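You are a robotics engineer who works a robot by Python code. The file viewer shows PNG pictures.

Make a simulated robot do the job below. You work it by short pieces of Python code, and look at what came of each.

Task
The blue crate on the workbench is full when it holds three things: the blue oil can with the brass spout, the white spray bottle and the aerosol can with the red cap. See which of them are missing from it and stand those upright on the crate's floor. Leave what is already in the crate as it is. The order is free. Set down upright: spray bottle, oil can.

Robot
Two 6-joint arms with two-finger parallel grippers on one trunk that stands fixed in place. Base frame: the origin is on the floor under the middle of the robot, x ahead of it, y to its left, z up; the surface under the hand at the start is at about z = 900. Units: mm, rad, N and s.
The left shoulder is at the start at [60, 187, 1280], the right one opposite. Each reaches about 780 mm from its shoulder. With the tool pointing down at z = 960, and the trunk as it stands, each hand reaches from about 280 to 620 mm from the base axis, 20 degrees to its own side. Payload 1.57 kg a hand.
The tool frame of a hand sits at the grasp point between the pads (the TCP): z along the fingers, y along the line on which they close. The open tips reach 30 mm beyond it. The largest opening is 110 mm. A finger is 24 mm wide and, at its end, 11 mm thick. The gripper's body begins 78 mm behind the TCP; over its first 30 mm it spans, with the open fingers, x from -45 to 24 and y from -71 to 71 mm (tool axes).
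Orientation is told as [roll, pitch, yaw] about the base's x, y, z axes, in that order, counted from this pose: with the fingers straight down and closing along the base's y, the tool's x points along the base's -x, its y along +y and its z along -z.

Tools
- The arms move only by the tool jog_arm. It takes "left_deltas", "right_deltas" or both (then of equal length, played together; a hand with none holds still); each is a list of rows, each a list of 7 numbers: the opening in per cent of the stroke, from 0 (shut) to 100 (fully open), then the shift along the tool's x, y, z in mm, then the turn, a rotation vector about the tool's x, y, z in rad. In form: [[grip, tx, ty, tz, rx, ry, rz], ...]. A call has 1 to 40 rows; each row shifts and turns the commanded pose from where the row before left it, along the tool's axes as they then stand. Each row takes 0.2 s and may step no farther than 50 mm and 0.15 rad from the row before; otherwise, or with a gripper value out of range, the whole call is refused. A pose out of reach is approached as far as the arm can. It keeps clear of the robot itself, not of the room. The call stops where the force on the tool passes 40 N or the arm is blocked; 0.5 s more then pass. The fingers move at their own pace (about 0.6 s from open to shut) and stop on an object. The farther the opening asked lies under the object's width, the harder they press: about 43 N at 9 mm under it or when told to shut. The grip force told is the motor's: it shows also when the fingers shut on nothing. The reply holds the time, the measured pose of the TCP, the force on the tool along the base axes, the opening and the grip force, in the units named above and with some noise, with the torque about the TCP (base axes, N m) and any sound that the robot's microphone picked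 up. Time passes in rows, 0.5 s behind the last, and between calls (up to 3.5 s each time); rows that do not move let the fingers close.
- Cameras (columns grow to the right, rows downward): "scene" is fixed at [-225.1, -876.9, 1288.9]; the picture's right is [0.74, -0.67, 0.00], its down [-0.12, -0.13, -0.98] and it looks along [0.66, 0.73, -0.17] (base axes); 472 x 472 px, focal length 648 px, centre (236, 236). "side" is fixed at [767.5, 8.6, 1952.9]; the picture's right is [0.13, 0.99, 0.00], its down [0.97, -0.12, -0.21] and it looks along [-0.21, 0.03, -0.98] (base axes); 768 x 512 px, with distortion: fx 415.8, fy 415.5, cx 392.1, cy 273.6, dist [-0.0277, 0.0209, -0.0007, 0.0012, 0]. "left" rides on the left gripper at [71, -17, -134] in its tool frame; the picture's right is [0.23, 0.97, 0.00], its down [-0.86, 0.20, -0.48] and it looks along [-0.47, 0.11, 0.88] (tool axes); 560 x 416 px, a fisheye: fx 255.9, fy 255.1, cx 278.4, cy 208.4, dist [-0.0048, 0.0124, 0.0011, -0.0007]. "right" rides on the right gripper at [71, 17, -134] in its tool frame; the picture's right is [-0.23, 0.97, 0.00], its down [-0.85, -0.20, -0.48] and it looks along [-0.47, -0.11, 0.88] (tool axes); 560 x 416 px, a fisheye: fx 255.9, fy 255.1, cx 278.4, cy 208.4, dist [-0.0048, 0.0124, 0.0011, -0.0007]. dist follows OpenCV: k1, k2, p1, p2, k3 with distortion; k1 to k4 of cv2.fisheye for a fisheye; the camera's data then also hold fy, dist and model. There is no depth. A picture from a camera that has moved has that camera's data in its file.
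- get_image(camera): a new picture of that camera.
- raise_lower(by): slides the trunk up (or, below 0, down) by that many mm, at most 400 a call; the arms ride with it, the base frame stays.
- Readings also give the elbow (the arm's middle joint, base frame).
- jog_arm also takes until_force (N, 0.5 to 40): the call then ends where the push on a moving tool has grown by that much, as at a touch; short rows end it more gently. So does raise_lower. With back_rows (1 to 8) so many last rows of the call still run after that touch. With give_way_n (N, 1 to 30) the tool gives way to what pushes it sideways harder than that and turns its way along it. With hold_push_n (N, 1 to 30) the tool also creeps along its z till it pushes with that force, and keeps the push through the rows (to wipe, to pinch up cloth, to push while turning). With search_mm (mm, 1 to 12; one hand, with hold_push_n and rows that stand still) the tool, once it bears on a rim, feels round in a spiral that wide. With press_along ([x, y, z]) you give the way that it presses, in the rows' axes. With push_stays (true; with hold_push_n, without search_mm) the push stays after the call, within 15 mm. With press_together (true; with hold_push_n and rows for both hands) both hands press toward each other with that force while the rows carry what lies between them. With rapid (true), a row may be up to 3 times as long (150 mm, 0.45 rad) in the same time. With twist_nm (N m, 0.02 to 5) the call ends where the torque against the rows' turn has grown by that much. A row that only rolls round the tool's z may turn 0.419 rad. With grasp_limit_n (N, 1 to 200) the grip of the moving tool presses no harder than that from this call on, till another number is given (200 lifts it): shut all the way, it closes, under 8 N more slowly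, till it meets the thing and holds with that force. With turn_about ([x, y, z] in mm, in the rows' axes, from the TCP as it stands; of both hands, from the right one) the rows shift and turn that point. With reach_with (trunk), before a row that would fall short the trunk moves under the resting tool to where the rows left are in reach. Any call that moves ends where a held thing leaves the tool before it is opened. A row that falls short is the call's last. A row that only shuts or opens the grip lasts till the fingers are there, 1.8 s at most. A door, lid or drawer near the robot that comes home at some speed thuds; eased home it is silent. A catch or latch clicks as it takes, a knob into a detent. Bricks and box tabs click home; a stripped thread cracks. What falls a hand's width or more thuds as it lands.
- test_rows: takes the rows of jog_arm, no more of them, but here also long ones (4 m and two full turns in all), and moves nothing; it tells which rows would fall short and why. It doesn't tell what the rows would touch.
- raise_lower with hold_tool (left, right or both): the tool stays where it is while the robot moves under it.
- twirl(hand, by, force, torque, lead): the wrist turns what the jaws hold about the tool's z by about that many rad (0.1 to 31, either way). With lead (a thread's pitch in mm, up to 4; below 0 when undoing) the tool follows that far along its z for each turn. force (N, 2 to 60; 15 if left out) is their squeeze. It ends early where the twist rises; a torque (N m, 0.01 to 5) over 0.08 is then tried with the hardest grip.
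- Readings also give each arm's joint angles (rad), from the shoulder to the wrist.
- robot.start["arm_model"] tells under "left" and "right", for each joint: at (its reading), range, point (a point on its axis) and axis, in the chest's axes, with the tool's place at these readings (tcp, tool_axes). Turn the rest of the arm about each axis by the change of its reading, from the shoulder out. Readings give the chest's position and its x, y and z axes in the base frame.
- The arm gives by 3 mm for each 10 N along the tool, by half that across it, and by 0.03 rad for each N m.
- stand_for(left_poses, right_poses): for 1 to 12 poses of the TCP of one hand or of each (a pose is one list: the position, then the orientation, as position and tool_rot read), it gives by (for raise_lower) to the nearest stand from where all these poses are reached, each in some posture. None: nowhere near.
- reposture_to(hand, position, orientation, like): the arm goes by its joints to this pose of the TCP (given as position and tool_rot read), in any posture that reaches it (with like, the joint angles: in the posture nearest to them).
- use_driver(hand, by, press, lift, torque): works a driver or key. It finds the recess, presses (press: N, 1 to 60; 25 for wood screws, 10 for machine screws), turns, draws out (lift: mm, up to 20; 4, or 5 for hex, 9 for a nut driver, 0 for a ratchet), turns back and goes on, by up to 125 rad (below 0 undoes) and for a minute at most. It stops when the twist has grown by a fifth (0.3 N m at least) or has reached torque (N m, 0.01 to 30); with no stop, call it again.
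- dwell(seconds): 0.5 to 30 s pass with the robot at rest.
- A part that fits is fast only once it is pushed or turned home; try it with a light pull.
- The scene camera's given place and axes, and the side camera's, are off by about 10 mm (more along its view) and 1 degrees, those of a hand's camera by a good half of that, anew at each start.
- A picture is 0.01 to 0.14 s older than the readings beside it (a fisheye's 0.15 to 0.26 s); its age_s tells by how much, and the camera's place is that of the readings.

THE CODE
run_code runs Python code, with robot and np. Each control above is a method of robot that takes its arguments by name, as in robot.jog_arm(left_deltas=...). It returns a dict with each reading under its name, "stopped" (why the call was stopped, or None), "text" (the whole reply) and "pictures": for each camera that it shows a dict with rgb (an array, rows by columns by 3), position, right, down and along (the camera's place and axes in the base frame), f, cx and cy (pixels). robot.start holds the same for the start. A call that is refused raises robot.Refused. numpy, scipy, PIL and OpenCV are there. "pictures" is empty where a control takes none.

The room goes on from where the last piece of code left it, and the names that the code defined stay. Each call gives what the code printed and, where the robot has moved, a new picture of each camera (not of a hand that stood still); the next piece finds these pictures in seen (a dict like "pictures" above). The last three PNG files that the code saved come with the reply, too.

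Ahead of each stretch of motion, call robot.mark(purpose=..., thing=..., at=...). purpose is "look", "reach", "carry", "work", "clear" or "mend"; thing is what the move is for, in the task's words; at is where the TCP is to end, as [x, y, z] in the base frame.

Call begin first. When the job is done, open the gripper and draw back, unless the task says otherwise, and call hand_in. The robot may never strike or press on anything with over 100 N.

Request:
begin()

```text
The code runs in /workdir/runs/start0.
clock: 0.0
left_position: [437.4, 229.5, 1284.6]
left_tool_rot: [0.001, -0.001, -0.001]
left_contact_force: [0.1, 0.4, -0.5]
left_ft_torque: [-0.03, 0.01, 0.01]
left_gripper_width: 109.9
left_grip_force: 0.1
left_joint angles: [0.11, 0.332, 0.0, 1.415, 0.0, 1.395, -0.11]
left_elbow: [187.5, 199.8, 1538.4]
right_position: [460.9, -222.7, 1224.1]
right_tool_rot: [0.001, 0.001, 0.001]
right_contact_force: [-0.3, -0.2, -0.2]
right_ft_torque: [-0.01, -0.01, 0.01]
right_gripper_width: 110.3
right_grip_force: 0.1
right_joint angles: [0.089, 0.445, 0.0, 1.482, 0.0, 1.213, -0.089]
right_elbow: [213.2, -200.0, 1522.7]
trunk travel left (down, up): [-808.0, 182.0]
chest position: [2.2, 0.5, 1280.2]
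chest axes: [[1.0, 0.0, -0.0014], [0.0, 1.0, 0.0], [0.0014, 0.0, 1.0]]
at 0 s; pictures: scene, right, left, side
```

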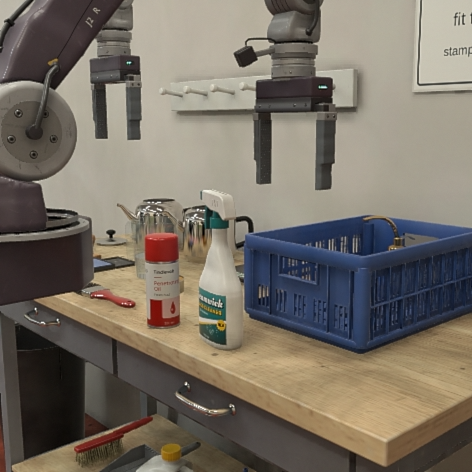

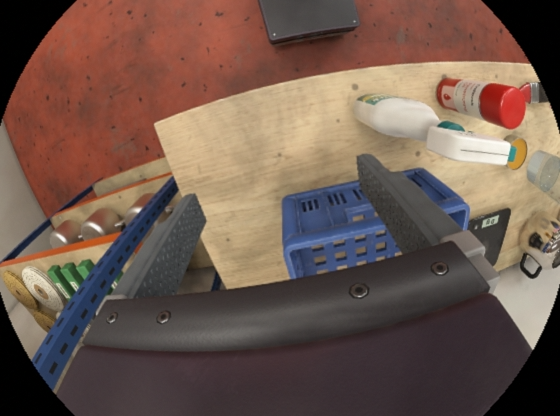

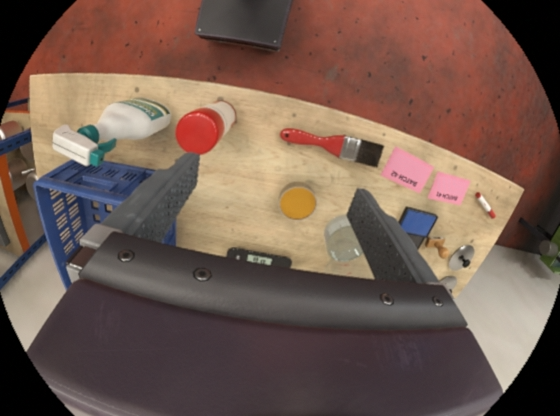

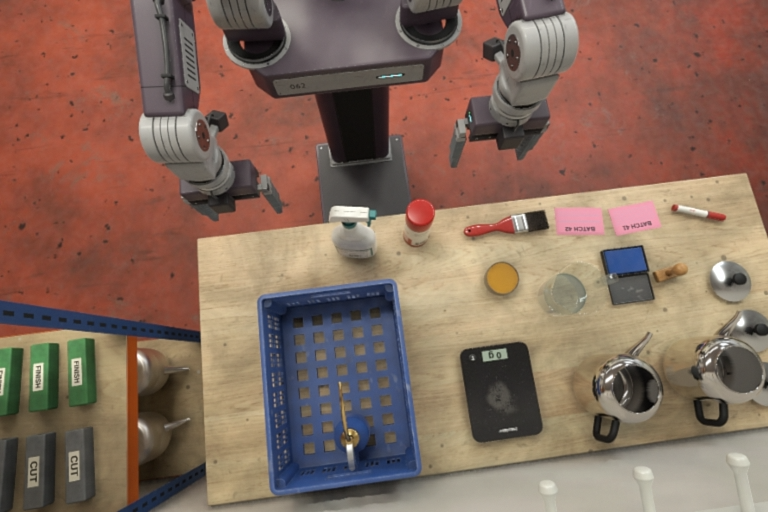

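```python
from PIL import Image
import cv2, json
S=robot.start
print(S.keys())
P=S['pictures']
for k,v in P.items():
    print(k,{a:(b if a!='rgb' else b.shape) for a,b in v.items()})
def crop(pic,box,s,name):
    im=Image.fromarray(pic['rgb']).crop(box); im=im.resize((im.width*s,im.height*s),Image.BICUBIC); im.save(name)
crop(P['side'],(240,180,480,510),4,'a.png')
crop(P['scene'],(120,170,472,370),4,'b.png')
crop(P['left'],(20,60,300,260),4,'c.png')
print(S['arm_model'])
```

```text
dict_keys(['stopped', 'text', 'clock', 'left_position', 'left_tool_rot', 'left_contact_force', 'left_ft_torque', 'left_gripper_width', 'left_grip_force', 'left_joint angles', 'left_elbow', 'right_position', 'right_tool_rot', 'right_contact_force', 'right_ft_torque', 'right_gripper_width', 'right_grip_force', 'right_joint angles', 'right_elbow', 'trunk travel left (down, up)', 'chest position', 'chest axes', 'pictures', 'arm_model'])
scene {'position': array([-225.1, -876.9, 1288.9]), 'right': array([ 0.745 , -0.6671,  0.    ]), 'down': array([-0.1161, -0.1296, -0.9847]), 'along': array([ 0.6569,  0.7336, -0.174 ]), 'f': 648.4, 'cx': 236.0, 'cy': 236.0, 'age_s': 0.037, 'rgb': (472, 472, 3)}
right {'position': array([ 389.7, -205.6, 1356.2]), 'right': array([2.276e-01, 9.737e-01, 2.000e-04]), 'down': array([ 0.8547, -0.1998,  0.4792]), 'along': array([ 0.4666, -0.1088, -0.8777]), 'f': 255.9, 'cx': 278.4, 'cy': 208.4, 'fy': 255.1, 'dist': array([-0.0048,  0.0124,  0.0011, -0.0007]), 'model': 'fisheye', 'age_s': 0.179, 'rgb': (416, 560, 3)}
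left {'position': array([ 365.6,  213.4, 1418. ]), 'right': array([-0.2265,  0.974 ,  0.0012]), 'down': array([0.8552, 0.1983, 0.479 ]), 'along': array([ 0.4662,  0.1096, -0.8779]), 'f': 255.9, 'cx': 278.4, 'cy': 208.4, 'fy': 255.1, 'dist': array([-0.0048,  0.0124,  0.0011, -0.0007]), 'model': 'fisheye', 'age_s': 0.174, 'rgb': (416, 560, 3)}
side {'position': array([ 767.5,    8.6, 1952.9]), 'right': array([0.1271, 0.9919, 0.    ]), 'down': array([ 0.9699, -0.1243, -0.2093]), 'along': array([-0.2076,  0.0266, -0.9778]), 'f': 415.8, 'cx': 392.1, 'cy': 273.6, 'fy': 415.5, 'dist': array([-0.0277,  0.0209, -0.0007,  0.0012,  0.    ]), 'model': 'radial', 'age_s': 0.041, 'rgb': (512, 768, 3)}
{'left': {'at': [0.10926, 0.33179, 0.0, 1.41546, 0.0, 1.39382, -0.10908], 'range': [[-2.25147, 2.25147], [-0.31416, 2.70526], [0.0, 0.0], [0.03491, 2.56563], [-2.86234, 2.86234], [-0.95993, 2.00713], [-3.00197, 3.00197]], 'point': [[58.4, 187.4, -99.6], [58.2, 187.4, 0.4], [85.9, 190.4, 81.5], [181.7, 200.9, 259.8], [266.2, 210.2, 278.7], [433.5, 228.5, 248.9], [433.7, 228.5, 178.9]], 'axis': [[-0.0014, 0.0, 1.0], [-0.109, 0.994, -0.0001], [0.0, 0.0, 0.0], [-0.109, 0.994, -0.0001], [-0.9789, -0.1073, 0.1742], [-0.109, 0.994, -0.0002], [-0.0019, 0.0, 1.0]], 'slides': [False, False, False, False, False, False, False], 'tcp': [434.0, 228.5, 5.9], 'tool_axes': [[-1.0, -0.0001, -0.0019], [-0.0001, 1.0, 0.0], [0.0019, 0.0, -1.0]]}, 'right': {'at': [0.08866, 0.44576, 0.0, 1.48178, 0.0, 1.21353, -0.08866], 'range': [[-2.25147, 2.25147], [-0.31416, 2.70526], [0.0, 0.0], [0.03491, 2.56563], [-2.86234, 2.86234], [-0.95993, 2.00713], [-3.00197, 3.00197]], 'point': [[58.4, -187.4, -99.6], [58.2, -187.4, 0.4], [94.9, -190.7, 77.8], [210.6, -201.0, 244.0], [297.3, -208.7, 247.3], [456.9, -222.9, 187.8],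 [457.0, -222.9, 117.8]], 'axis': [[0.0014, 0.0, -1.0], [0.0886, 0.9961, 0.0001], [0.0, 0.0, 0.0], [0.0886, 0.9961, 0.0001], [0.9338, -0.083, -0.3481], [0.0886, 0.9961, 0.0001], [0.0018, -0.0001, -1.0]], 'slides': [False, False, False, False, False, False, False], 'tcp': [457.3, -222.9, -55.2], 'tool_axes': [[-1.0, 0.0001, -0.0018], [0.0001, 1.0, -0.0001], [0.0018, -0.0001, -1.0]]}}
at 0 s; pictures: a.png, b.png, c.png
```

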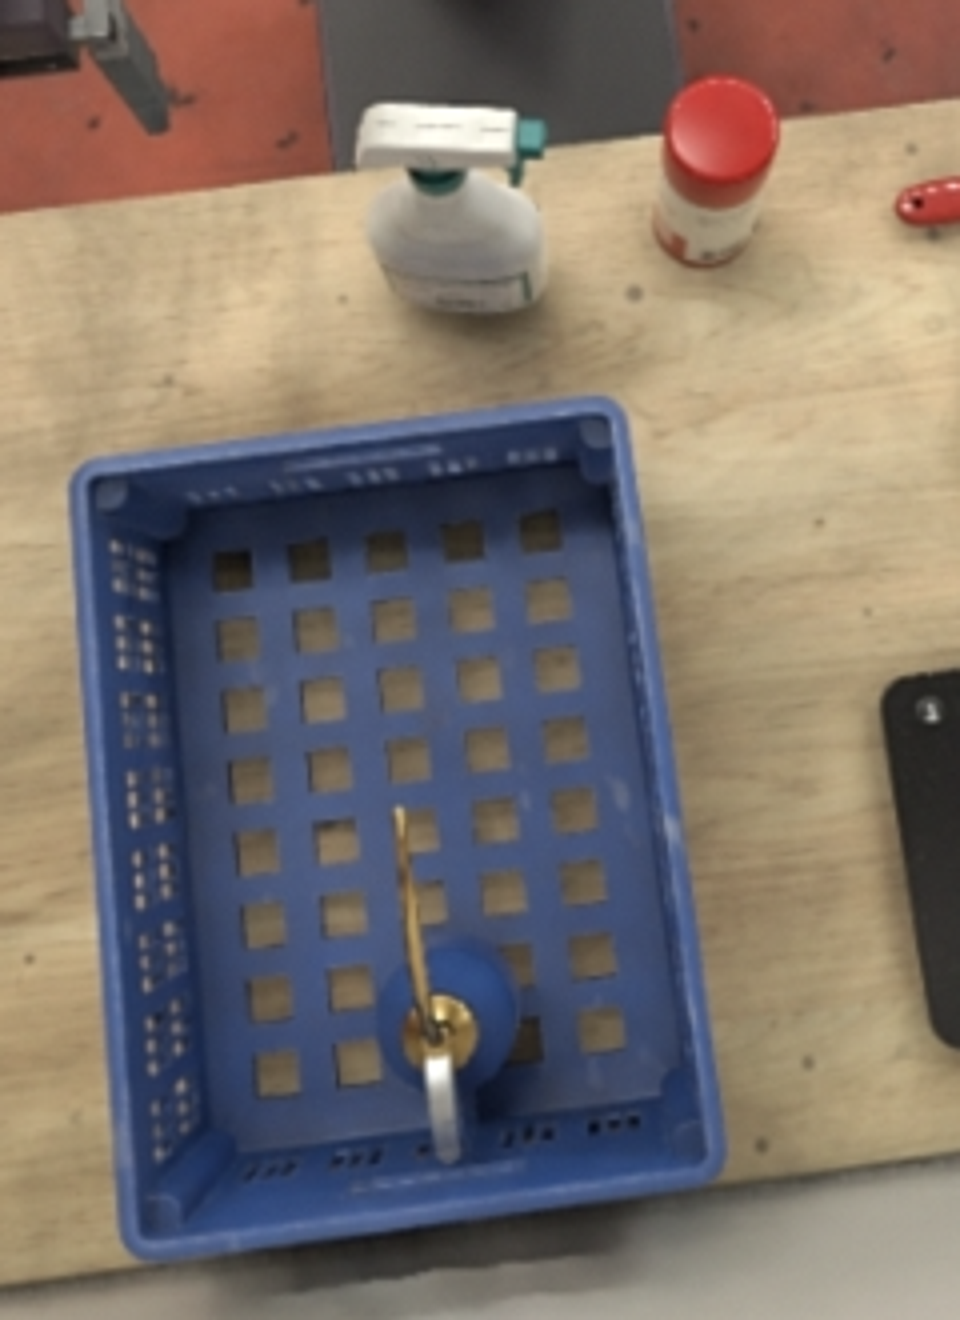

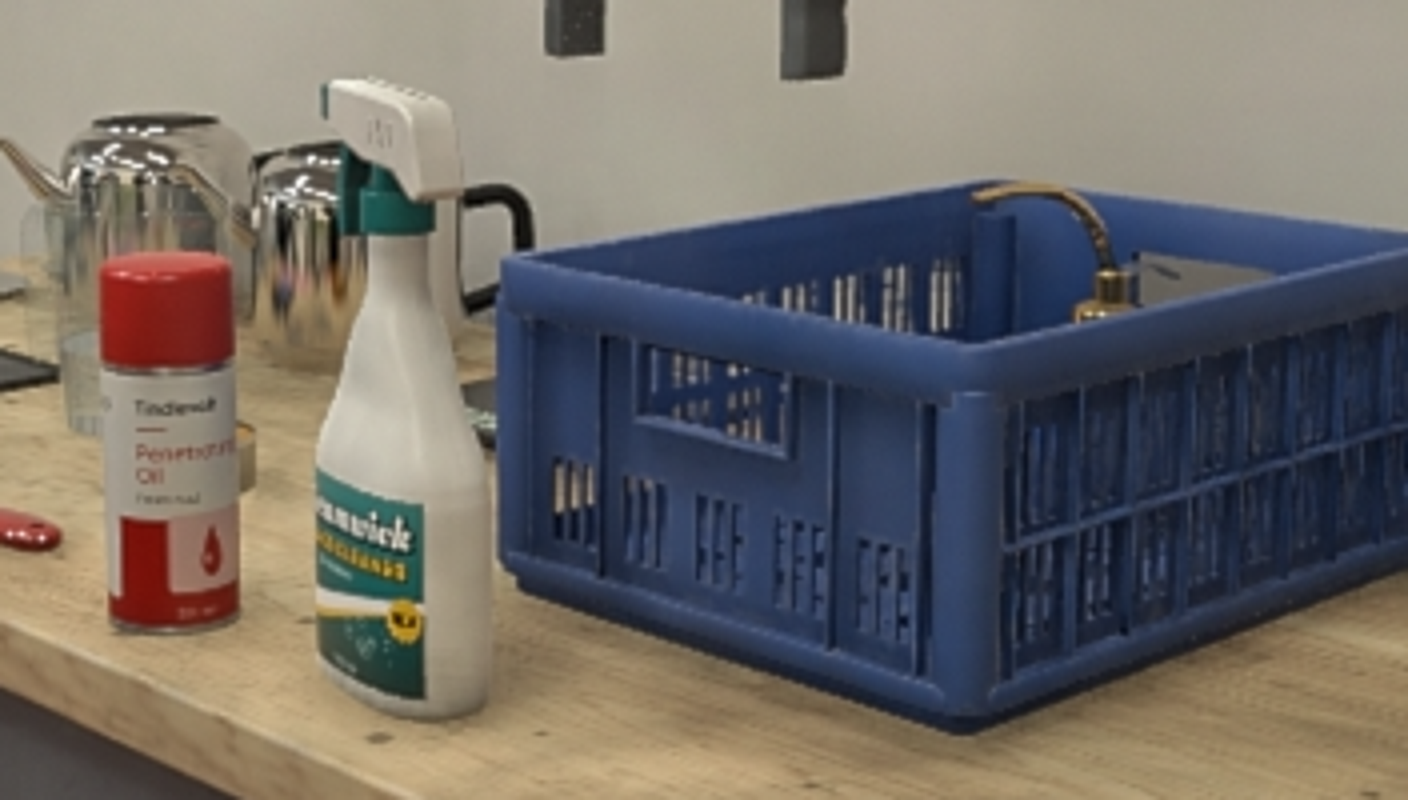

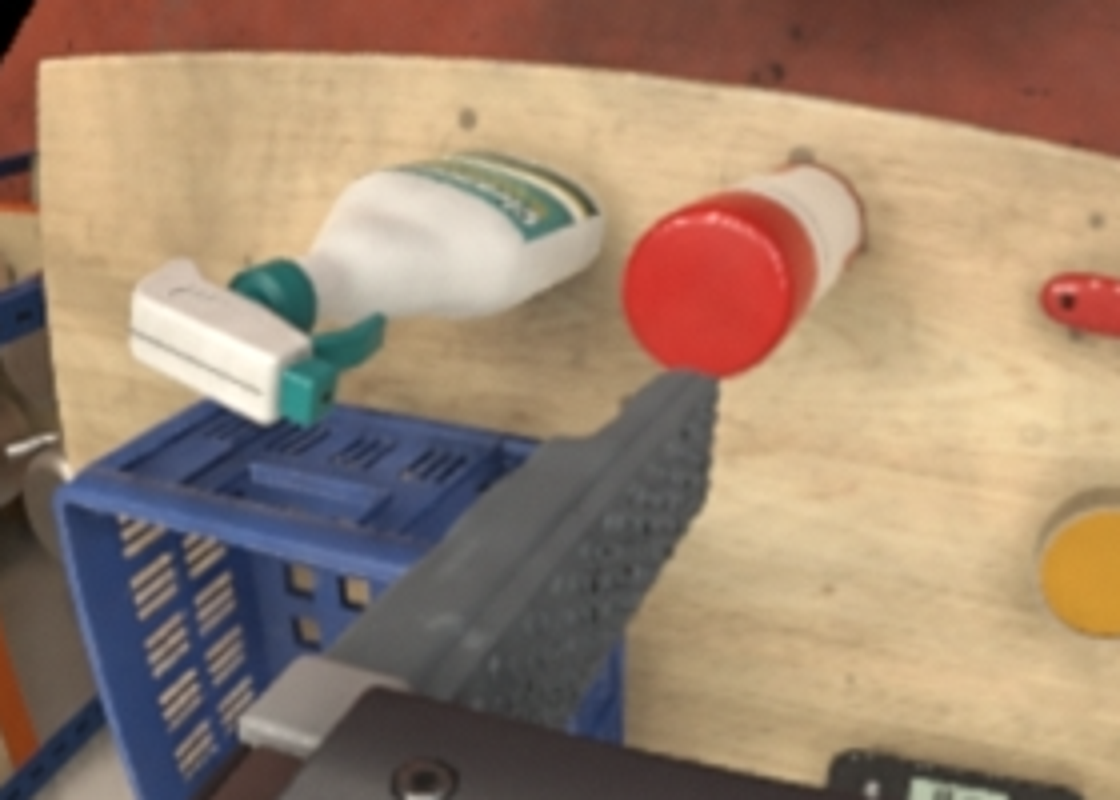

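```python
from scipy.spatial.transform import Rotation as Rot
from scipy.optimize import least_squares
def Kof(c): return np.array([[c['f'],0,c['cx']],[0,c.get('fy',c['f']),c['cy']],[0,0,1.]])
def Rof(c):
    R=np.array([c['right'],c['down'],c['along']]).T
    u,s,vt=np.linalg.svd(R); return u@vt
def ray(c,uv):
    p=np.array(uv,float).reshape(1,1,2); K=Kof(c)
    m=c.get('model')
    if m=='fisheye': q=cv2.fisheye.undistortPoints(p,K,np.array(c['dist']))
    elif m=='radial': q=cv2.undistortPoints(p,K,np.array(c['dist']))
    else: q=cv2.undistortPoints(p,K,None)
    d=Rof(c)@np.append(q.ravel(),1); return np.array(c['position'],float),d/np.linalg.norm(d)
def proj(c,X):
    X=np.atleast_2d(np.array(X,float)); Y=(X-c['position'])@Rof(c); K=Kof(c); m=c.get('model')
    if m=='fisheye': q=cv2.fisheye.projectPoints(Y.reshape(-1,1,3),np.zeros(3),np.zeros(3),K,np.array(c['dist']))[0]
    else: q=cv2.projectPoints(Y,np.zeros(3),np.zeros(3),K,np.array(c['dist']) if m else None)[0]
    return q.reshape(-1,2)
def onz(c,uv,z):
    o,d=ray(c,uv); return o+d*(z-o[2])/d[2]
def tri(obs):
    A=np.zeros((3,3));b=np.zeros(3);rs=[]
    for c,uv in obs:
        o,d=ray(c,uv);M=np.eye(3)-np.outer(d,d);A+=M;b+=M@o;rs.append((o,M))
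    X=np.linalg.solve(A,b); return X.round(1),[round(float(np.linalg.norm(M@(X-o))),1) for o,M in rs]
crop(P['right'],(270,50,560,290),4,'a.png')
crop(P['scene'],(0,150,472,472),3,'b.png')
crop(P['left'],(260,90,540,310),4,'c.png')
```

```text
at 0 s; pictures: a.png, b.png, c.png
```

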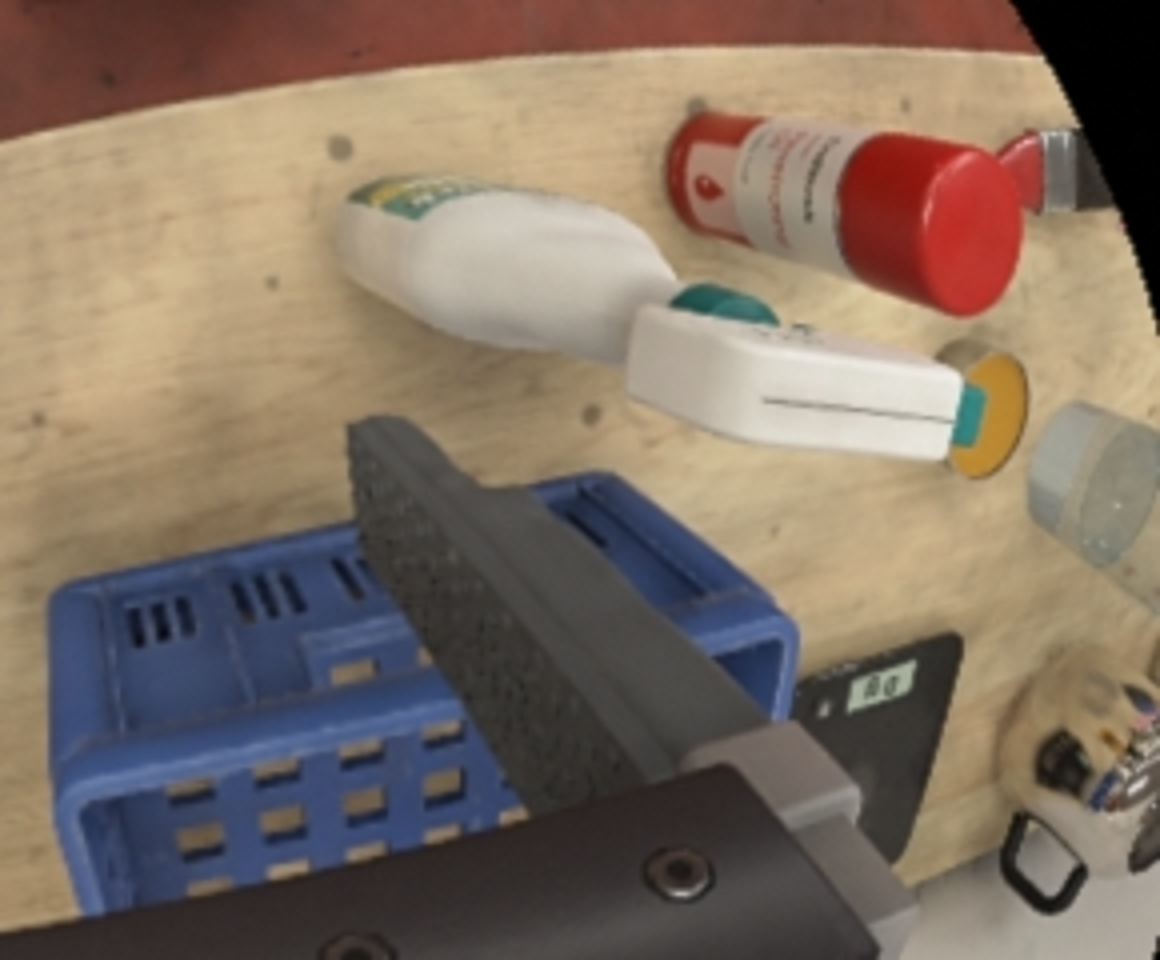

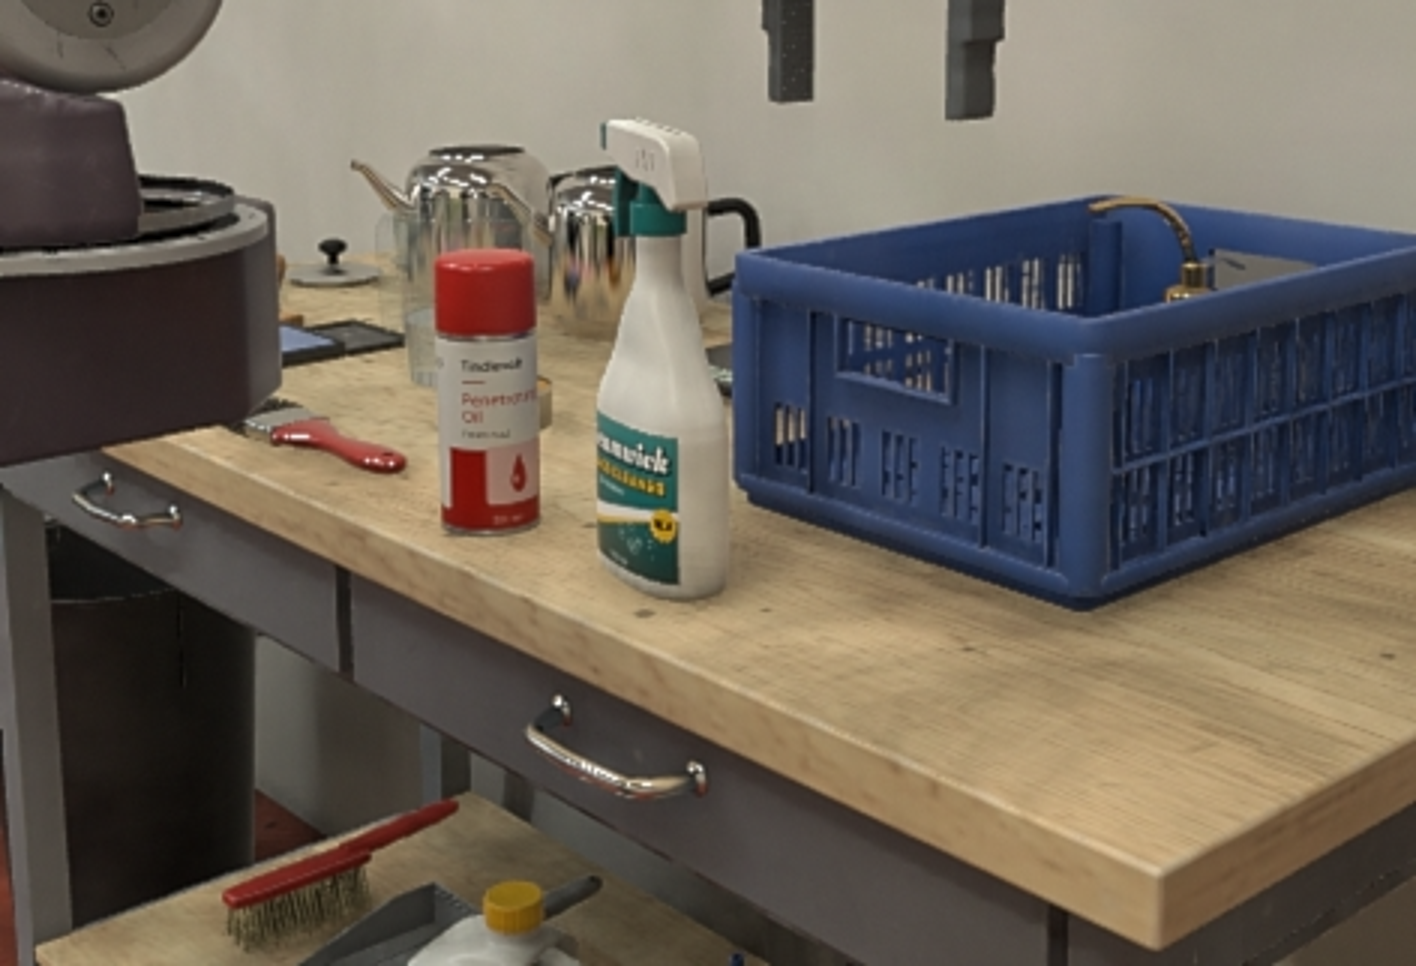

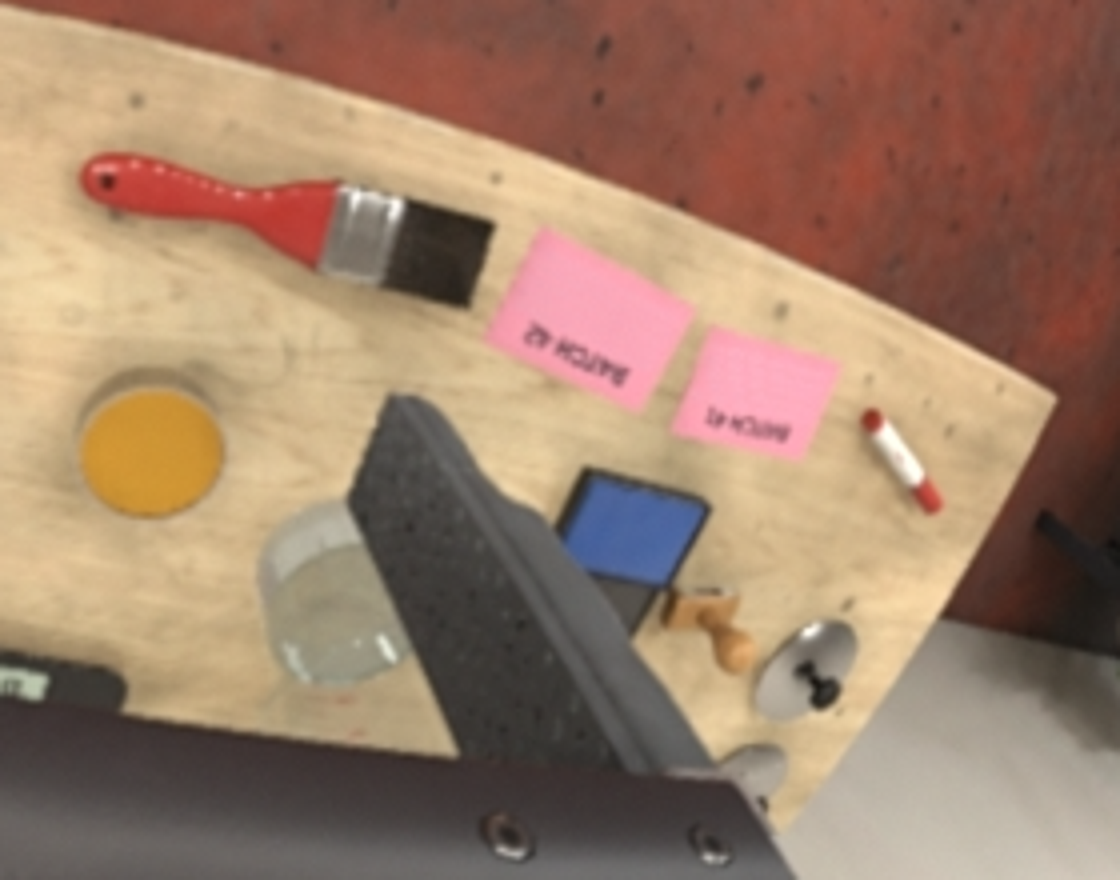

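```python
def cv_(x0,y0,s): return lambda X,Y:(x0+X/s-0.5,y0+Y/s-0.5)
sd=cv_(240,180,4); sc=cv_(120,170,4); sc3=cv_(0,150,3); lf=cv_(20,60,4); lf2=cv_(260,90,4); rt=cv_(270,50,4)
obs={
'cap':dict(side=sd(722,130),scene=sc(166,262),left=lf(706,298),right=rt(972,232)),
'tcr':dict(scene=sc3(1161,874),left=lf(41,62),right=(154,123),side=(197,239)),
'tcl':dict(left=lf2(1057,399),side=(746,173)),
'k1':dict(scene=sc(379,738),left=lf(467,119),right=rt(340,148)),
'k2':dict(side=sd(634,293),right=rt(591,413)),
'k3':dict(side=sd(342,299),right=rt(271,283),scene=sc(541,734)),
'brush':dict(side=sd(917,203),left=lf(1068,301),scene=sc3(388,456)),
'tin':dict(side=(502,277),left=lf2(152,453),right=rt(988,414)),
'cnr':dict(side=sd(84,470),scene=sc(968,348),left=lf(64,494),right=rt(66,792)),
'cnl':dict(side=sd(613,405),scene=sc(512,258),right=rt(790,627)),
'noz':dict(side=sd(545,135),left=lf(308,400),right=rt(982,418)),
'knob':dict(side=(738.5,278),left=lf2(825,692),scene=sc3(333,243)),
}
fixed=[('scene',sc3(791,100),(460.9,-162.2,1194.1)),('scene',sc3(970,118),(460.9,-283.2,1194.1)),
('scene',(101,138),(437.4,290,1254.6)),('scene',(134,139),(437.4,169,1254.6)),
('side',sd(160,122),(460.9,-162.2,1194.1))]
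for k,o in obs.items(): print(k,tri([(P[c],uv) for c,uv in o.items()]))
for c,uv,X in fixed: print(c,uv,proj(P[c],X))
names=['scene','side','left','right']
def adj(c,p):
    d=dict(c); R=Rot.from_rotvec(p[3:]).as_matrix()@Rof(c); d['right'],d['down'],d['along']=R.T; d['position']=c['position']+p[:3]; return d
keys=list(obs)
X0=np.array([tri([(P[c],uv) for c,uv in obs[k].items()])[0] for k in keys])
def res(v):
    C={n:adj(P[n],v[6*i:6*i+6]) for i,n in enumerate(names)}; X=v[24:].reshape(-1,3); r=[]
    for k,x in zip(keys,X):
        for c,uv in obs[k].items(): r+=list((proj(C[c],x)[0]-uv)/0.8)
    for c,uv,x in fixed: r+=list((proj(C[c],x)[0]-uv)/1.2)
    for i,n in enumerate(names):
        f=1 if i<2 else .55
        r+=list(v[6*i:6*i+3]/(7*f))+list(v[6*i+3:6*i+6]/(0.011*f))
    zs=np.array([X[keys.index(k)][2] for k in ['tcr','tcl','k1','k2','k3']]); r+=list((zs-zs.mean())/1)+[(zs.mean()-900)/5]
    return np.array(r)
sol=least_squares(res,np.r_[np.zeros(24),X0.ravel()],loss='soft_l1',x_scale='jac')
print(sol.cost, sol.x[:24].reshape(4,6).round(3))
for k,x in zip(keys,sol.x[24:].reshape(-1,3)): print(k,x.round(1))
C={n:adj(P[n],sol.x[6*i:6*i+6]) for i,n in enumerate(names)}
print(res(sol.x).round(1))
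crop(P['side'],(130,20,600,240),3,'a.png')
```

```text
cap (array([ 457.1,  112.7, 1081.5]), [5.2, 11.9, 6.4, 5.6])
tcr (array([ 393.8, -454.1,  908.5]), [2.8, 1.8, 7.3, 7.6])
tcl (array([ 392.1, 1029.7,  903.1]), [4.2, 4.2])
k1 (array([426.8, -82.3, 908.1]), [8.2, 3.0, 5.6])
k2 (array([528.1,  31.8, 968. ]), [30.8, 30.8])
k3 (array([ 478. , -127.5,  912.7]), [4.2, 7.0, 7.7])
brush (array([467.6, 247.2, 923.2]), [7.2, 6.7, 11.8])
tin (array([594.8, 307.8, 942.2]), [2.4, 1.4, 2.4])
cnr (array([ 601.4, -249.2, 1075.5]), [6.3, 4.3, 3.3, 4.9])
cnl (array([ 601.3,   29.9, 1079. ]), [4.0, 11.7, 8.0])
noz (array([ 478.8,   16.3, 1174.4]), [3.5, 3.1, 1.1])
knob (array([695.3, 812.1, 986.8]), [34.2, 49.4, 73.7])
scene (263.1666666666667, 182.83333333333334) [[258.42428071 184.38593809]]
scene (322.8333333333333, 188.83333333333334) [[318.60921114 190.57601657]]
scene (101, 138) [[ 93.60824255 138.84015599]]
scene (134, 139) [[126.4580213  140.11839207]]
side (279.5, 210.0) [[284.28032053 212.88703935]]
93.98008700824887 [[ 1.7390e+00 -1.2577e+01  2.7700e-01  1.0000e-03  4.0000e-03  1.8000e-02]
 [-9.7800e-01  3.4080e+00 -5.8900e+00  2.0000e-03 -8.0000e-03 -4.0000e-03]
 [ 1.7640e+00 -2.1400e-01  1.8300e-01  5.0000e-03 -1.0000e-03 -5.0000e-03]
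 [ 1.2740e+00 -1.8200e-01 -2.4360e+00 -3.0000e-03  0.0000e+00 -9.0000e-03]]
cap [ 458.8  118.4 1075.5]
tcr [ 395.4 -451.9  902.8]
tcl [ 401.6 1034.1  902.8]
k1 [425.7 -80.  902.9]
k2 [570.4  39.  902.8]
k3 [ 480.4 -121.8  902.9]
brush [468.2 255.9 914.6]
tin [603.3 312.5 932.2]
cnr [ 602.3 -246.5 1072.1]
cnl [ 604.3   37.4 1071.8]
noz [ 483.    17.8 1169.9]
knob [687.  874.6 962.5]
[  0.7  -0.2  -0.    0.2  -0.3  -0.9  -0.    1.2  -0.5   0.2  -0.1   1.2
  -0.8   0.2   0.3  -0.   -0.1   0.2  -0.   -0.2  -0.3  -0.    0.3   0.1
  -0.3   0.2  -8.2  34.2   2.3  -1.1   0.5  -0.   -0.2  -0.1   0.2   0.
   0.6  -0.    0.   -0.7   0.7  -0.1  -0.1  -0.3   0.3  -0.4  -0.2   1.1
   0.1   0.    1.7  -0.4  -0.2  -0.6   0.7  -0.5   0.1   0.3  -0.8  -0.4
  -0.6   0.1  -0.8  -0.3   0.3   0.9   0.   -0.4  -0.3   0.1  -0.3   6.3
 -35.    0.2   0.4   0.    0.    0.    0.7   0.1  -0.    0.2   0.4  -0.4
   0.2  -1.8   0.    0.1   0.3   1.6  -0.1   0.5  -0.8   0.2  -0.7  -0.3
   0.5  -0.1   0.    0.9  -0.2  -0.8   0.3  -0.   -0.6  -0.6   0.1  -1.5
  -0.   -0.1   0.1  -0.1   0.1   0.6]
at 0 s; pictures: a.png
```

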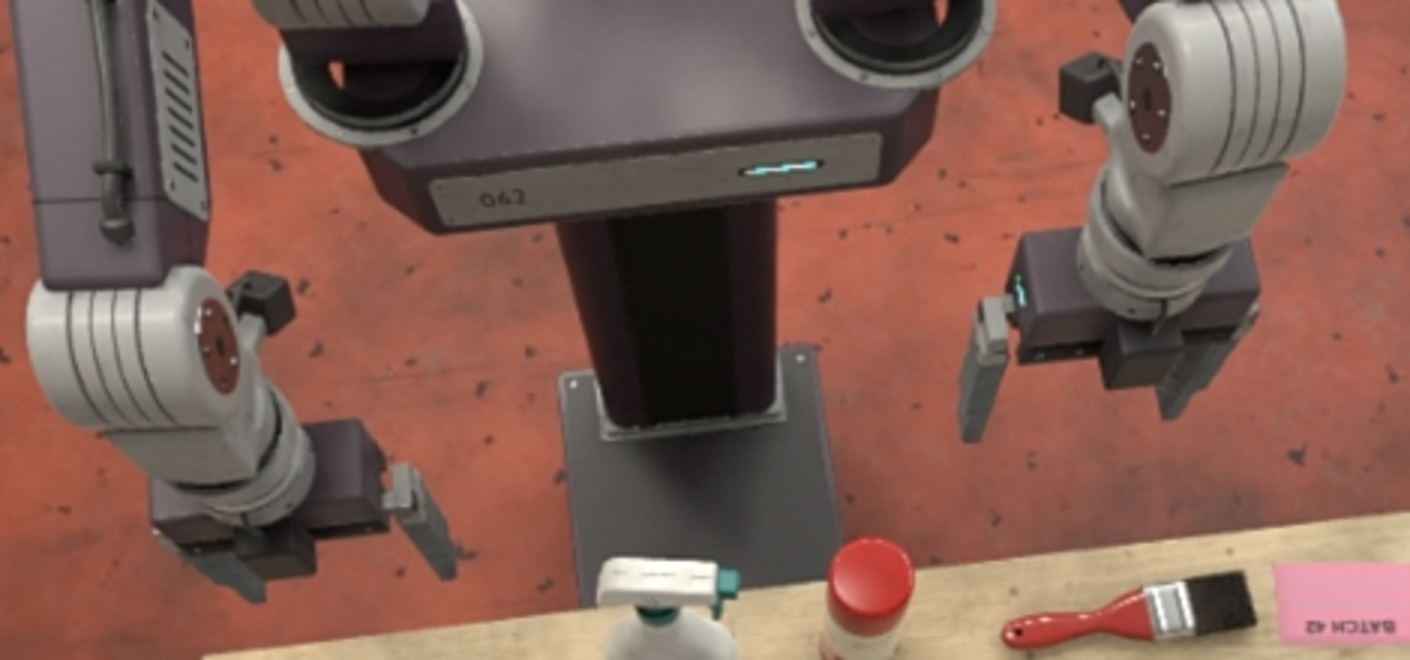

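```python
del obs['k2'],obs['knob']
s3=cv_(130,20,3)
fixed=fixed[:4]+[('side',s3(447,560),(460.9,-162.2,1194.1)),('side',s3(970,424),(437.4,169,1254.6)),('side',s3(1168,402),(437.4,290,1254.6))]
keys=list(obs)
X0=np.array([tri([(P[c],uv) for c,uv in obs[k].items()])[0] for k in keys])
def res(v):
    C={n:adj(P[n],v[6*i:6*i+6]) for i,n in enumerate(names)}; X=v[24:].reshape(-1,3); r=[]
    for k,x in zip(keys,X):
        for c,uv in obs[k].items(): r+=list((proj(C[c],x)[0]-uv)/0.8)
    for c,uv,x in fixed: r+=list((proj(C[c],x)[0]-uv)/1.2)
    for i,n in enumerate(names):
        f=1 if i<2 else .55
        r+=list(v[6*i:6*i+3]/(7*f))+list(v[6*i+3:6*i+6]/(0.011*f))
    zs=np.array([X[keys.index(k)][2] for k in ['tcr','tcl','k1','k3']]); r+=list((zs-zs.mean())/1)+[(zs.mean()-900)/5]
    return np.array(r)
sol=least_squares(res,np.r_[np.zeros(24),X0.ravel()],loss='soft_l1',x_scale='jac')
print(sol.cost, sol.x[:24].reshape(4,6).round(3))
for k,x in zip(keys,sol.x[24:].reshape(-1,3)): print(k,x.round(1))
C={n:adj(P[n],sol.x[6*i:6*i+6]) for i,n in enumerate(names)}
np.set_printoptions(suppress=True,precision=3)
print('head top front',tri([(C['side'],sd(516,127)),(C['left'],lf(272,396)),(C['right'],rt(957,422)),(C['scene'],sc(350,80))]))
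print('head top rear',tri([(C['side'],sd(378,124)),(C['left'],lf(135,331)),(C['right'],rt(762,400)),(C['scene'],sc(425,98))]))
print('collar',tri([(C['side'],sd(436,170)),(C['left'],lf(275,298)),(C['scene'],sc(398,212))]))
print('crate rim')
for p in [(75,462),(620,395),(725,1178),(125,1262)]: print(onz(C['side'],sd(*p),1071))
print('crate floor')
for p in [(190,520),(610,470),(680,1100),(210,1155)]: print(onz(C['side'],sd(*p),905))
print('holes')
for p in [(233,569),(309,560),(386,551),(463,541),(540,531),(238,638),(393,620),(549,600),(244,709),(401,689),(557,668),(408,759),(277,1073),(601,1029)]: print(onz(C['side'],sd(*p),904))
print('spout tip',tri([(C['side'],sd(399,808)),(C['scene'],sc(975,198))]))
print('oil top',tri([(C['side'],sd(438,1031)),(C['scene'],sc(1112,285))]))
print('bottle base',onz(C['scene'],sc(410,690),902),'can base',onz(C['scene'],sc(175,618),902))
crop(P['scene'],(185,180,260,360),7,'a.png')
crop(P['side'],(320,190,450,275),9,'b.png')
```

```text
10.731434319580153 [[-1.9890e+00 -1.0505e+01 -5.6900e-01 -1.0000e-03  0.0000e+00  1.4000e-02]
 [ 3.6980e+00  2.4240e+00 -7.5410e+00  6.0000e-03 -7.0000e-03  0.0000e+00]
 [ 3.6640e+00  3.9700e-01 -3.7500e-01  7.0000e-03 -1.0000e-03  1.0000e-03]
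 [ 4.6170e+00  1.2000e+00 -3.8150e+00 -3.0000e-03 -1.0000e-03 -7.0000e-03]]
cap [ 461.7  120.  1074.4]
tcr [ 399.9 -449.9  900.8]
tcl [ 399.  1041.1  900.9]
k1 [429.4 -78.2 901.2]
k3 [ 484.4 -119.8  901.2]
brush [470.7 257.7 913.3]
tin [605.5 315.5 930.6]
cnr [ 606.6 -244.1 1071.2]
cnl [ 607.8   39.2 1071.2]
noz [ 486.3   19.2 1168.8]
head top front (array([ 484. ,    6.3, 1170.7]), [1.9, 1.1, 1.3, 1.7])
head top rear (array([ 471.6,  -60.1, 1168. ]), [0.9, 0.6, 0.6, 0.7])
collar (array([ 475.8,  -37.8, 1114.6]), [3.4, 2.6, 1.9])
crate rim
[ 601.96  -248.549 1071.   ]
[ 602.252   43.865 1071.   ]
[ 997.616   44.543 1071.   ]
[ 998.742 -250.466 1071.   ]
crate floor
[ 615.724 -228.231  905.   ]
[617.299  37.639 905.   ]
[994.567  30.684 905.   ]
[ 990.08  -246.389  905.   ]
holes
[ 649.645 -204.121  904.   ]
[ 649.97  -156.402  904.   ]
[ 650.384 -108.005  904.   ]
[650.188 -59.469 904.   ]
[650.004 -10.836 904.   ]
[ 692.665 -204.598  904.   ]
[ 693.627 -108.026  904.   ]
[693.508 -10.408 904.   ]
[ 736.296 -204.583  904.   ]
[ 736.271 -107.452  904.   ]
[735.647 -10.535 904.   ]
[ 778.782 -107.574  904.   ]
[ 949.83  -203.509  904.   ]
[949.329 -10.412 904.   ]
spout tip (array([ 800.5,  -92.6, 1096.5]), [0.1, 0.1])
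oil top (array([ 917.6,  -92.5, 1038.1]), [1.4, 1.4])
bottle base [476.679 -42.037 902.   ] can base [457.33  111.802 902.   ]
at 0 s; pictures: a.png, b.png
```

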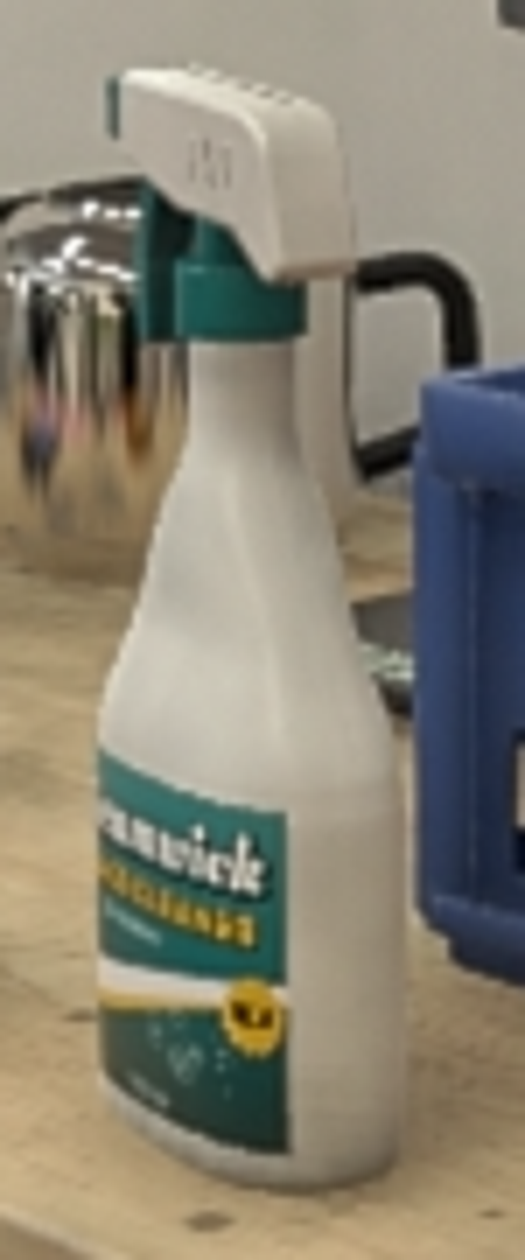

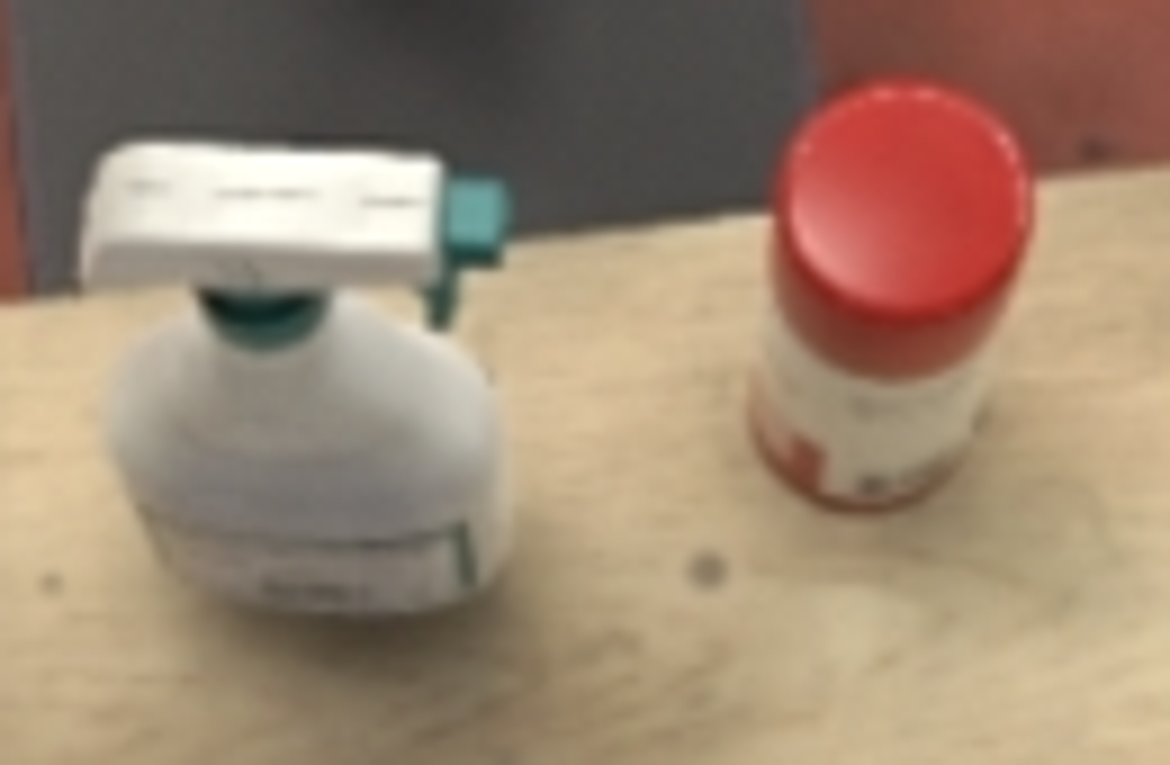

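```python
R0=np.diag([-1.,1,-1])
def Rat(az,tilt): return Rot.from_euler('z',az,degrees=True).as_matrix()@Rot.from_euler('y',-tilt,degrees=True).as_matrix()@R0
def pose(r,h): return np.array(r[h+'_position'],float),Rot.from_euler('xyz',r[h+'_tool_rot']).as_matrix()@R0
def rows_from(p,R,seq):
    out=[]
    for g,q,Q in seq:
        out.append([float(g)]+[float(a) for a in R.T@(np.array(q)-p)]+[float(a) for a in Rot.from_matrix(R.T@Q).as_rotvec()]); p,R=np.array(q,float),Q
    return out
# head profile on near side plane
az=79.4; u=np.array([np.cos(np.radians(az)),np.sin(np.radians(az)),0]); n=np.array([u[1],-u[0],0]); B=np.array([475.8,-37.8,0])
s7=cv_(185,180,7)
def onpl(uv,off):
    o,d=ray(C['scene'],uv); t=((B+n*off-o)@n)/(d@n); X=o+t*d; return round((X-B)@u,1),round(X[2],1)
for nm,p,off in [('front top',(120,75),-14),('front low',(120,148),-14),('mid low',(190,205),-14),('mid low2',(230,228),-14),('rear low',(268,277),-14),('rear top',(255,115),-14),('collar top',(242,262),0),('collar bot',(242,335),0),('trigger tip',(155,340),0)]: print(nm,onpl(s7(*p),off))
print('collar dia',130/7/648*np.linalg.norm(np.array([476,-38,1113])-C['scene']['position']))
print('can dia',134/4/648*((np.array([461,119,1050])-C['scene']['position'])@C['scene']['along']))
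o,d=ray(C['scene'],sc(168,370)); t=(np.linalg.norm(np.array([461,119])-o[:2])-31)/np.linalg.norm(d[:2]); print('cap bottom',o+t*d)
s9=cv_(320,190,9)
print('body ends',onz(C['side'],s9(105,420),1005),onz(C['side'],s9(505,445),1005),onz(C['side'],s9(330,612),903))
p,R=pose(S,'right')
G=np.array([475.8,-37.8,1148]); Rg=Rat(az,45)
seq=[(70,G-90*Rg[:,2],Rg),(70,G,Rg),(0,G+[0,0,200],Rg),(0,[560,-110,1350],Rat(40,45)),(0,[690,-172,1350],Rat(5,45)),(0,[690,-172,1152],Rat(5,45)),(70,[620,-178,1230],Rat(5,45))]
print(robot.test_rows(right_deltas=rows_from(p,R,seq))['text'])
p,R=pose(S,'left')
for tl in (30,35):
    A=np.array([461,119,1022.]); Ra=Rat(-10,tl)
    seq=[(90,A-120*Ra[:,2],Ra),(90,A,Ra),(0,A+[0,0,200],Ra),(0,[675,-45,1225],Rat(-20,tl)),(0,[675,-45,1026],Rat(-20,tl)),(80,[620,-25,1150],Rat(-20,tl))]
    print(robot.test_rows(left_deltas=rows_from(p,R,seq))['text'])
```

```text
front top (np.float64(39.1), np.float64(1169.0))
front low (np.float64(39.4), np.float64(1150.6))
mid low (np.float64(2.7), np.float64(1140.5))
mid low2 (np.float64(-17.5), np.float64(1137.3))
rear low (np.float64(-36.1), np.float64(1127.8))
rear top (np.float64(-30.0), np.float64(1165.8))
collar top (np.float64(1.9), np.float64(1125.6))
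collar bot (np.float64(2.1), np.float64(1107.4))
trigger tip (np.float64(48.0), np.float64(1099.6))
collar dia 31.99834441793748
can dia 63.78594979880587
cap bottom [ 443.542   93.383 1029.494]
body ends [ 470.594  -88.669 1005.   ] [ 490.481   14.355 1005.   ] [503.207 -40.994 903.   ]
every row is in reach
left hand would fall short: row 1, 2, 4, 5 (row 1: the arm can't take that pose from this posture; short by 12.0 mm and 0.035 rad; another posture of the arm reaches the last pose; with reach_with the robot looks for a place from which the rows are in reach)
left hand would fall short: row 1, 2, 3 (row 1: the arm can't take that pose from this posture; short by 35.0 mm and 0.105 rad; another posture of the arm reaches the last pose; with reach_with the robot looks for a place from which the rows are in reach)
at 0 s; pictures: scene, side
```

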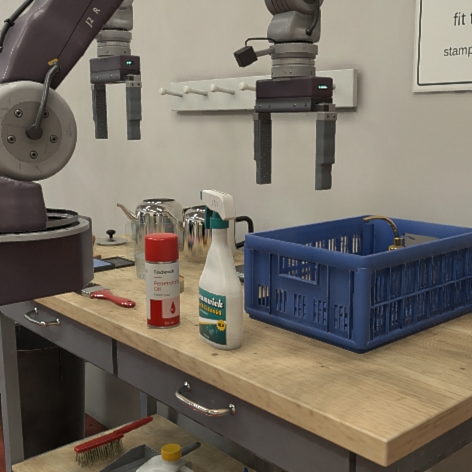

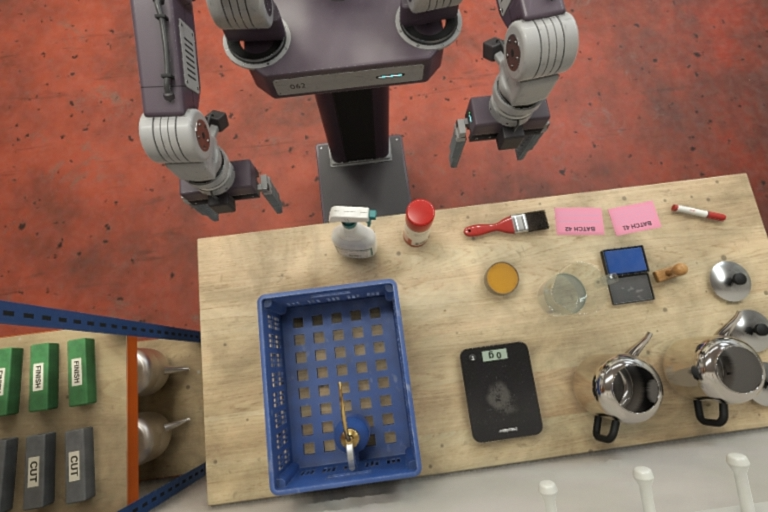

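```python
AM=S['arm_model']; CH=np.array(S['chest position']); CA=np.array(S['chest axes']).T
def fk(h,q,full=False):
    m=AM[h]; R=np.eye(3); t=np.zeros(3); pts=[]
    for i in range(7):
        a=np.array(m['axis'][i]); pt=np.array(m['point'][i]); pts.append(CH+CA@(R@pt+t))
        Ri=Rot.from_rotvec(a*(q[i]-m['at'][i])).as_matrix(); t=t+R@(pt-Ri@pt); R=R@Ri
    p=CH+CA@(R@np.array(m['tcp'])+t); Q=CA@R@np.array(m['tool_axes']).T
    return (p,Q,pts) if full else (p,Q)
idx=[0,1,3,4,5,6]
def ik(h,p,R,q0):
    rg=np.array(AM[h]['range'])[idx]
    def f(x):
        q=np.zeros(7); q[idx]=x; a,Q=fk(h,q); return np.r_[a-p,300*Rot.from_matrix(Q@R.T).as_rotvec()]
    s=least_squares(f,np.clip(np.array(q0)[idx],rg[:,0]+1e-4,rg[:,1]-1e-4),bounds=(rg[:,0],rg[:,1])); q=np.zeros(7); q[idx]=s.x; return q,np.linalg.norm(s.fun)
def chk(h,seq,q):
    for g,p,R in seq:
        q,e=ik(h,np.array(p,float),R,q); print(np.round(p),q.round(2),round(e,1))
print(fk('left',S['left_joint angles'])[0])
chk('right',[(70,G-90*Rg[:,2],Rg),(70,G,Rg),(0,G+[0,0,200],Rg),(0,[560,-110,1350],Rat(40,45)),(0,[690,-172,1350],Rat(15,45)),(0,[690,-172,1250],Rat(15,45)),(0,[690,-172,1152],Rat(15,45)),(70,[620,-190,1230],Rat(15,45))],S['right_joint angles'])
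for a0,tl in [(-45,35),(-55,35)]:
    Ra=Rat(a0,tl); print(a0,tl)
    seq=[(90,A-110*Ra[:,2],Ra),(90,A,Ra),(0,A+[0,0,200],Ra),(0,[670,-42,1225],Rat(-21,tl)),(0,[670,-42,1026],Rat(-21,tl)),(80,[620,-25,1150],Rat(-21,tl))]
    chk('left',seq,S['left_joint angles'])
    print(robot.test_rows(left_deltas=rows_from(*pose(S,'left'),seq))['text'])
```

```text
[ 436.01  229.26 1285.53]
[ 464. -100. 1212.] [ 0.22  0.49  0.    1.76  0.9   1.13 -2.11] 0.0
[ 476.  -38. 1148.] [ 0.05  0.64  0.    1.8   1.07  0.93 -2.21] 0.0
[ 476.  -38. 1348.] [ 0.05  0.36  0.    1.41  0.8   1.34 -1.62] 0.0
[ 560 -110 1350] [ 0.09  0.3   0.    1.49  0.71  0.88 -1.12] 0.0
[ 690 -172 1350] [ 0.06  0.73  0.    0.76  0.29  0.91 -0.42] 0.0
[ 690 -172 1250] [ 0.06  0.73  0.    1.16  0.46  0.53 -0.64] 0.0
[ 690 -172 1152] [ 0.06  0.87  0.    1.31  0.85  0.3  -1.07] 0.0
[ 620 -190 1230] [ 0.12  0.51  0.    1.65  0.87  0.35 -1.11] 0.0
-45 35
[ 416.  164. 1112.] [ 0.28  0.4   0.    2.35  1.46  0.53 -2.42] 0.0
[ 461.  119. 1022.] [ 0.1   0.77  0.    2.18  2.    0.51 -2.84] 0.0
[ 461.  119. 1222.] [ 0.1   0.19  0.    2.06  0.83  0.64 -1.51] 0.0
[ 670  -42 1225] [-0.36  1.01  0.    0.62  0.01  0.9  -0.01] 0.0
[ 670  -42 1026] [-0.36  1.27  0.    0.87  0.01  0.39 -0.02] 0.0
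[ 620  -25 1150] [-0.36  0.8   0.    1.33  0.01  0.4  -0.01] 0.0
every row is in reach
-55 35
[ 425.  171. 1112.] [ 0.33  0.47  0.    2.21  1.18  0.64 -2.33] 0.0
[ 461.  119. 1022.] [ 0.14  0.8   0.    2.09  1.66  0.54 -2.69] 0.0
[ 461.  119. 1222.] [ 0.14  0.26  0.    1.97  0.81  0.79 -1.65] 0.0
[ 670  -42 1225] [-0.36  1.01  0.    0.62  0.01  0.9  -0.01] 0.0
[ 670  -42 1026] [-0.36  1.27  0.    0.87  0.01  0.39 -0.02] 0.0
[ 620  -25 1150] [-0.36  0.8   0.    1.33  0.01  0.4  -0.01] 0.0
every row is in reach
at 0 s; pictures: scene, side
```

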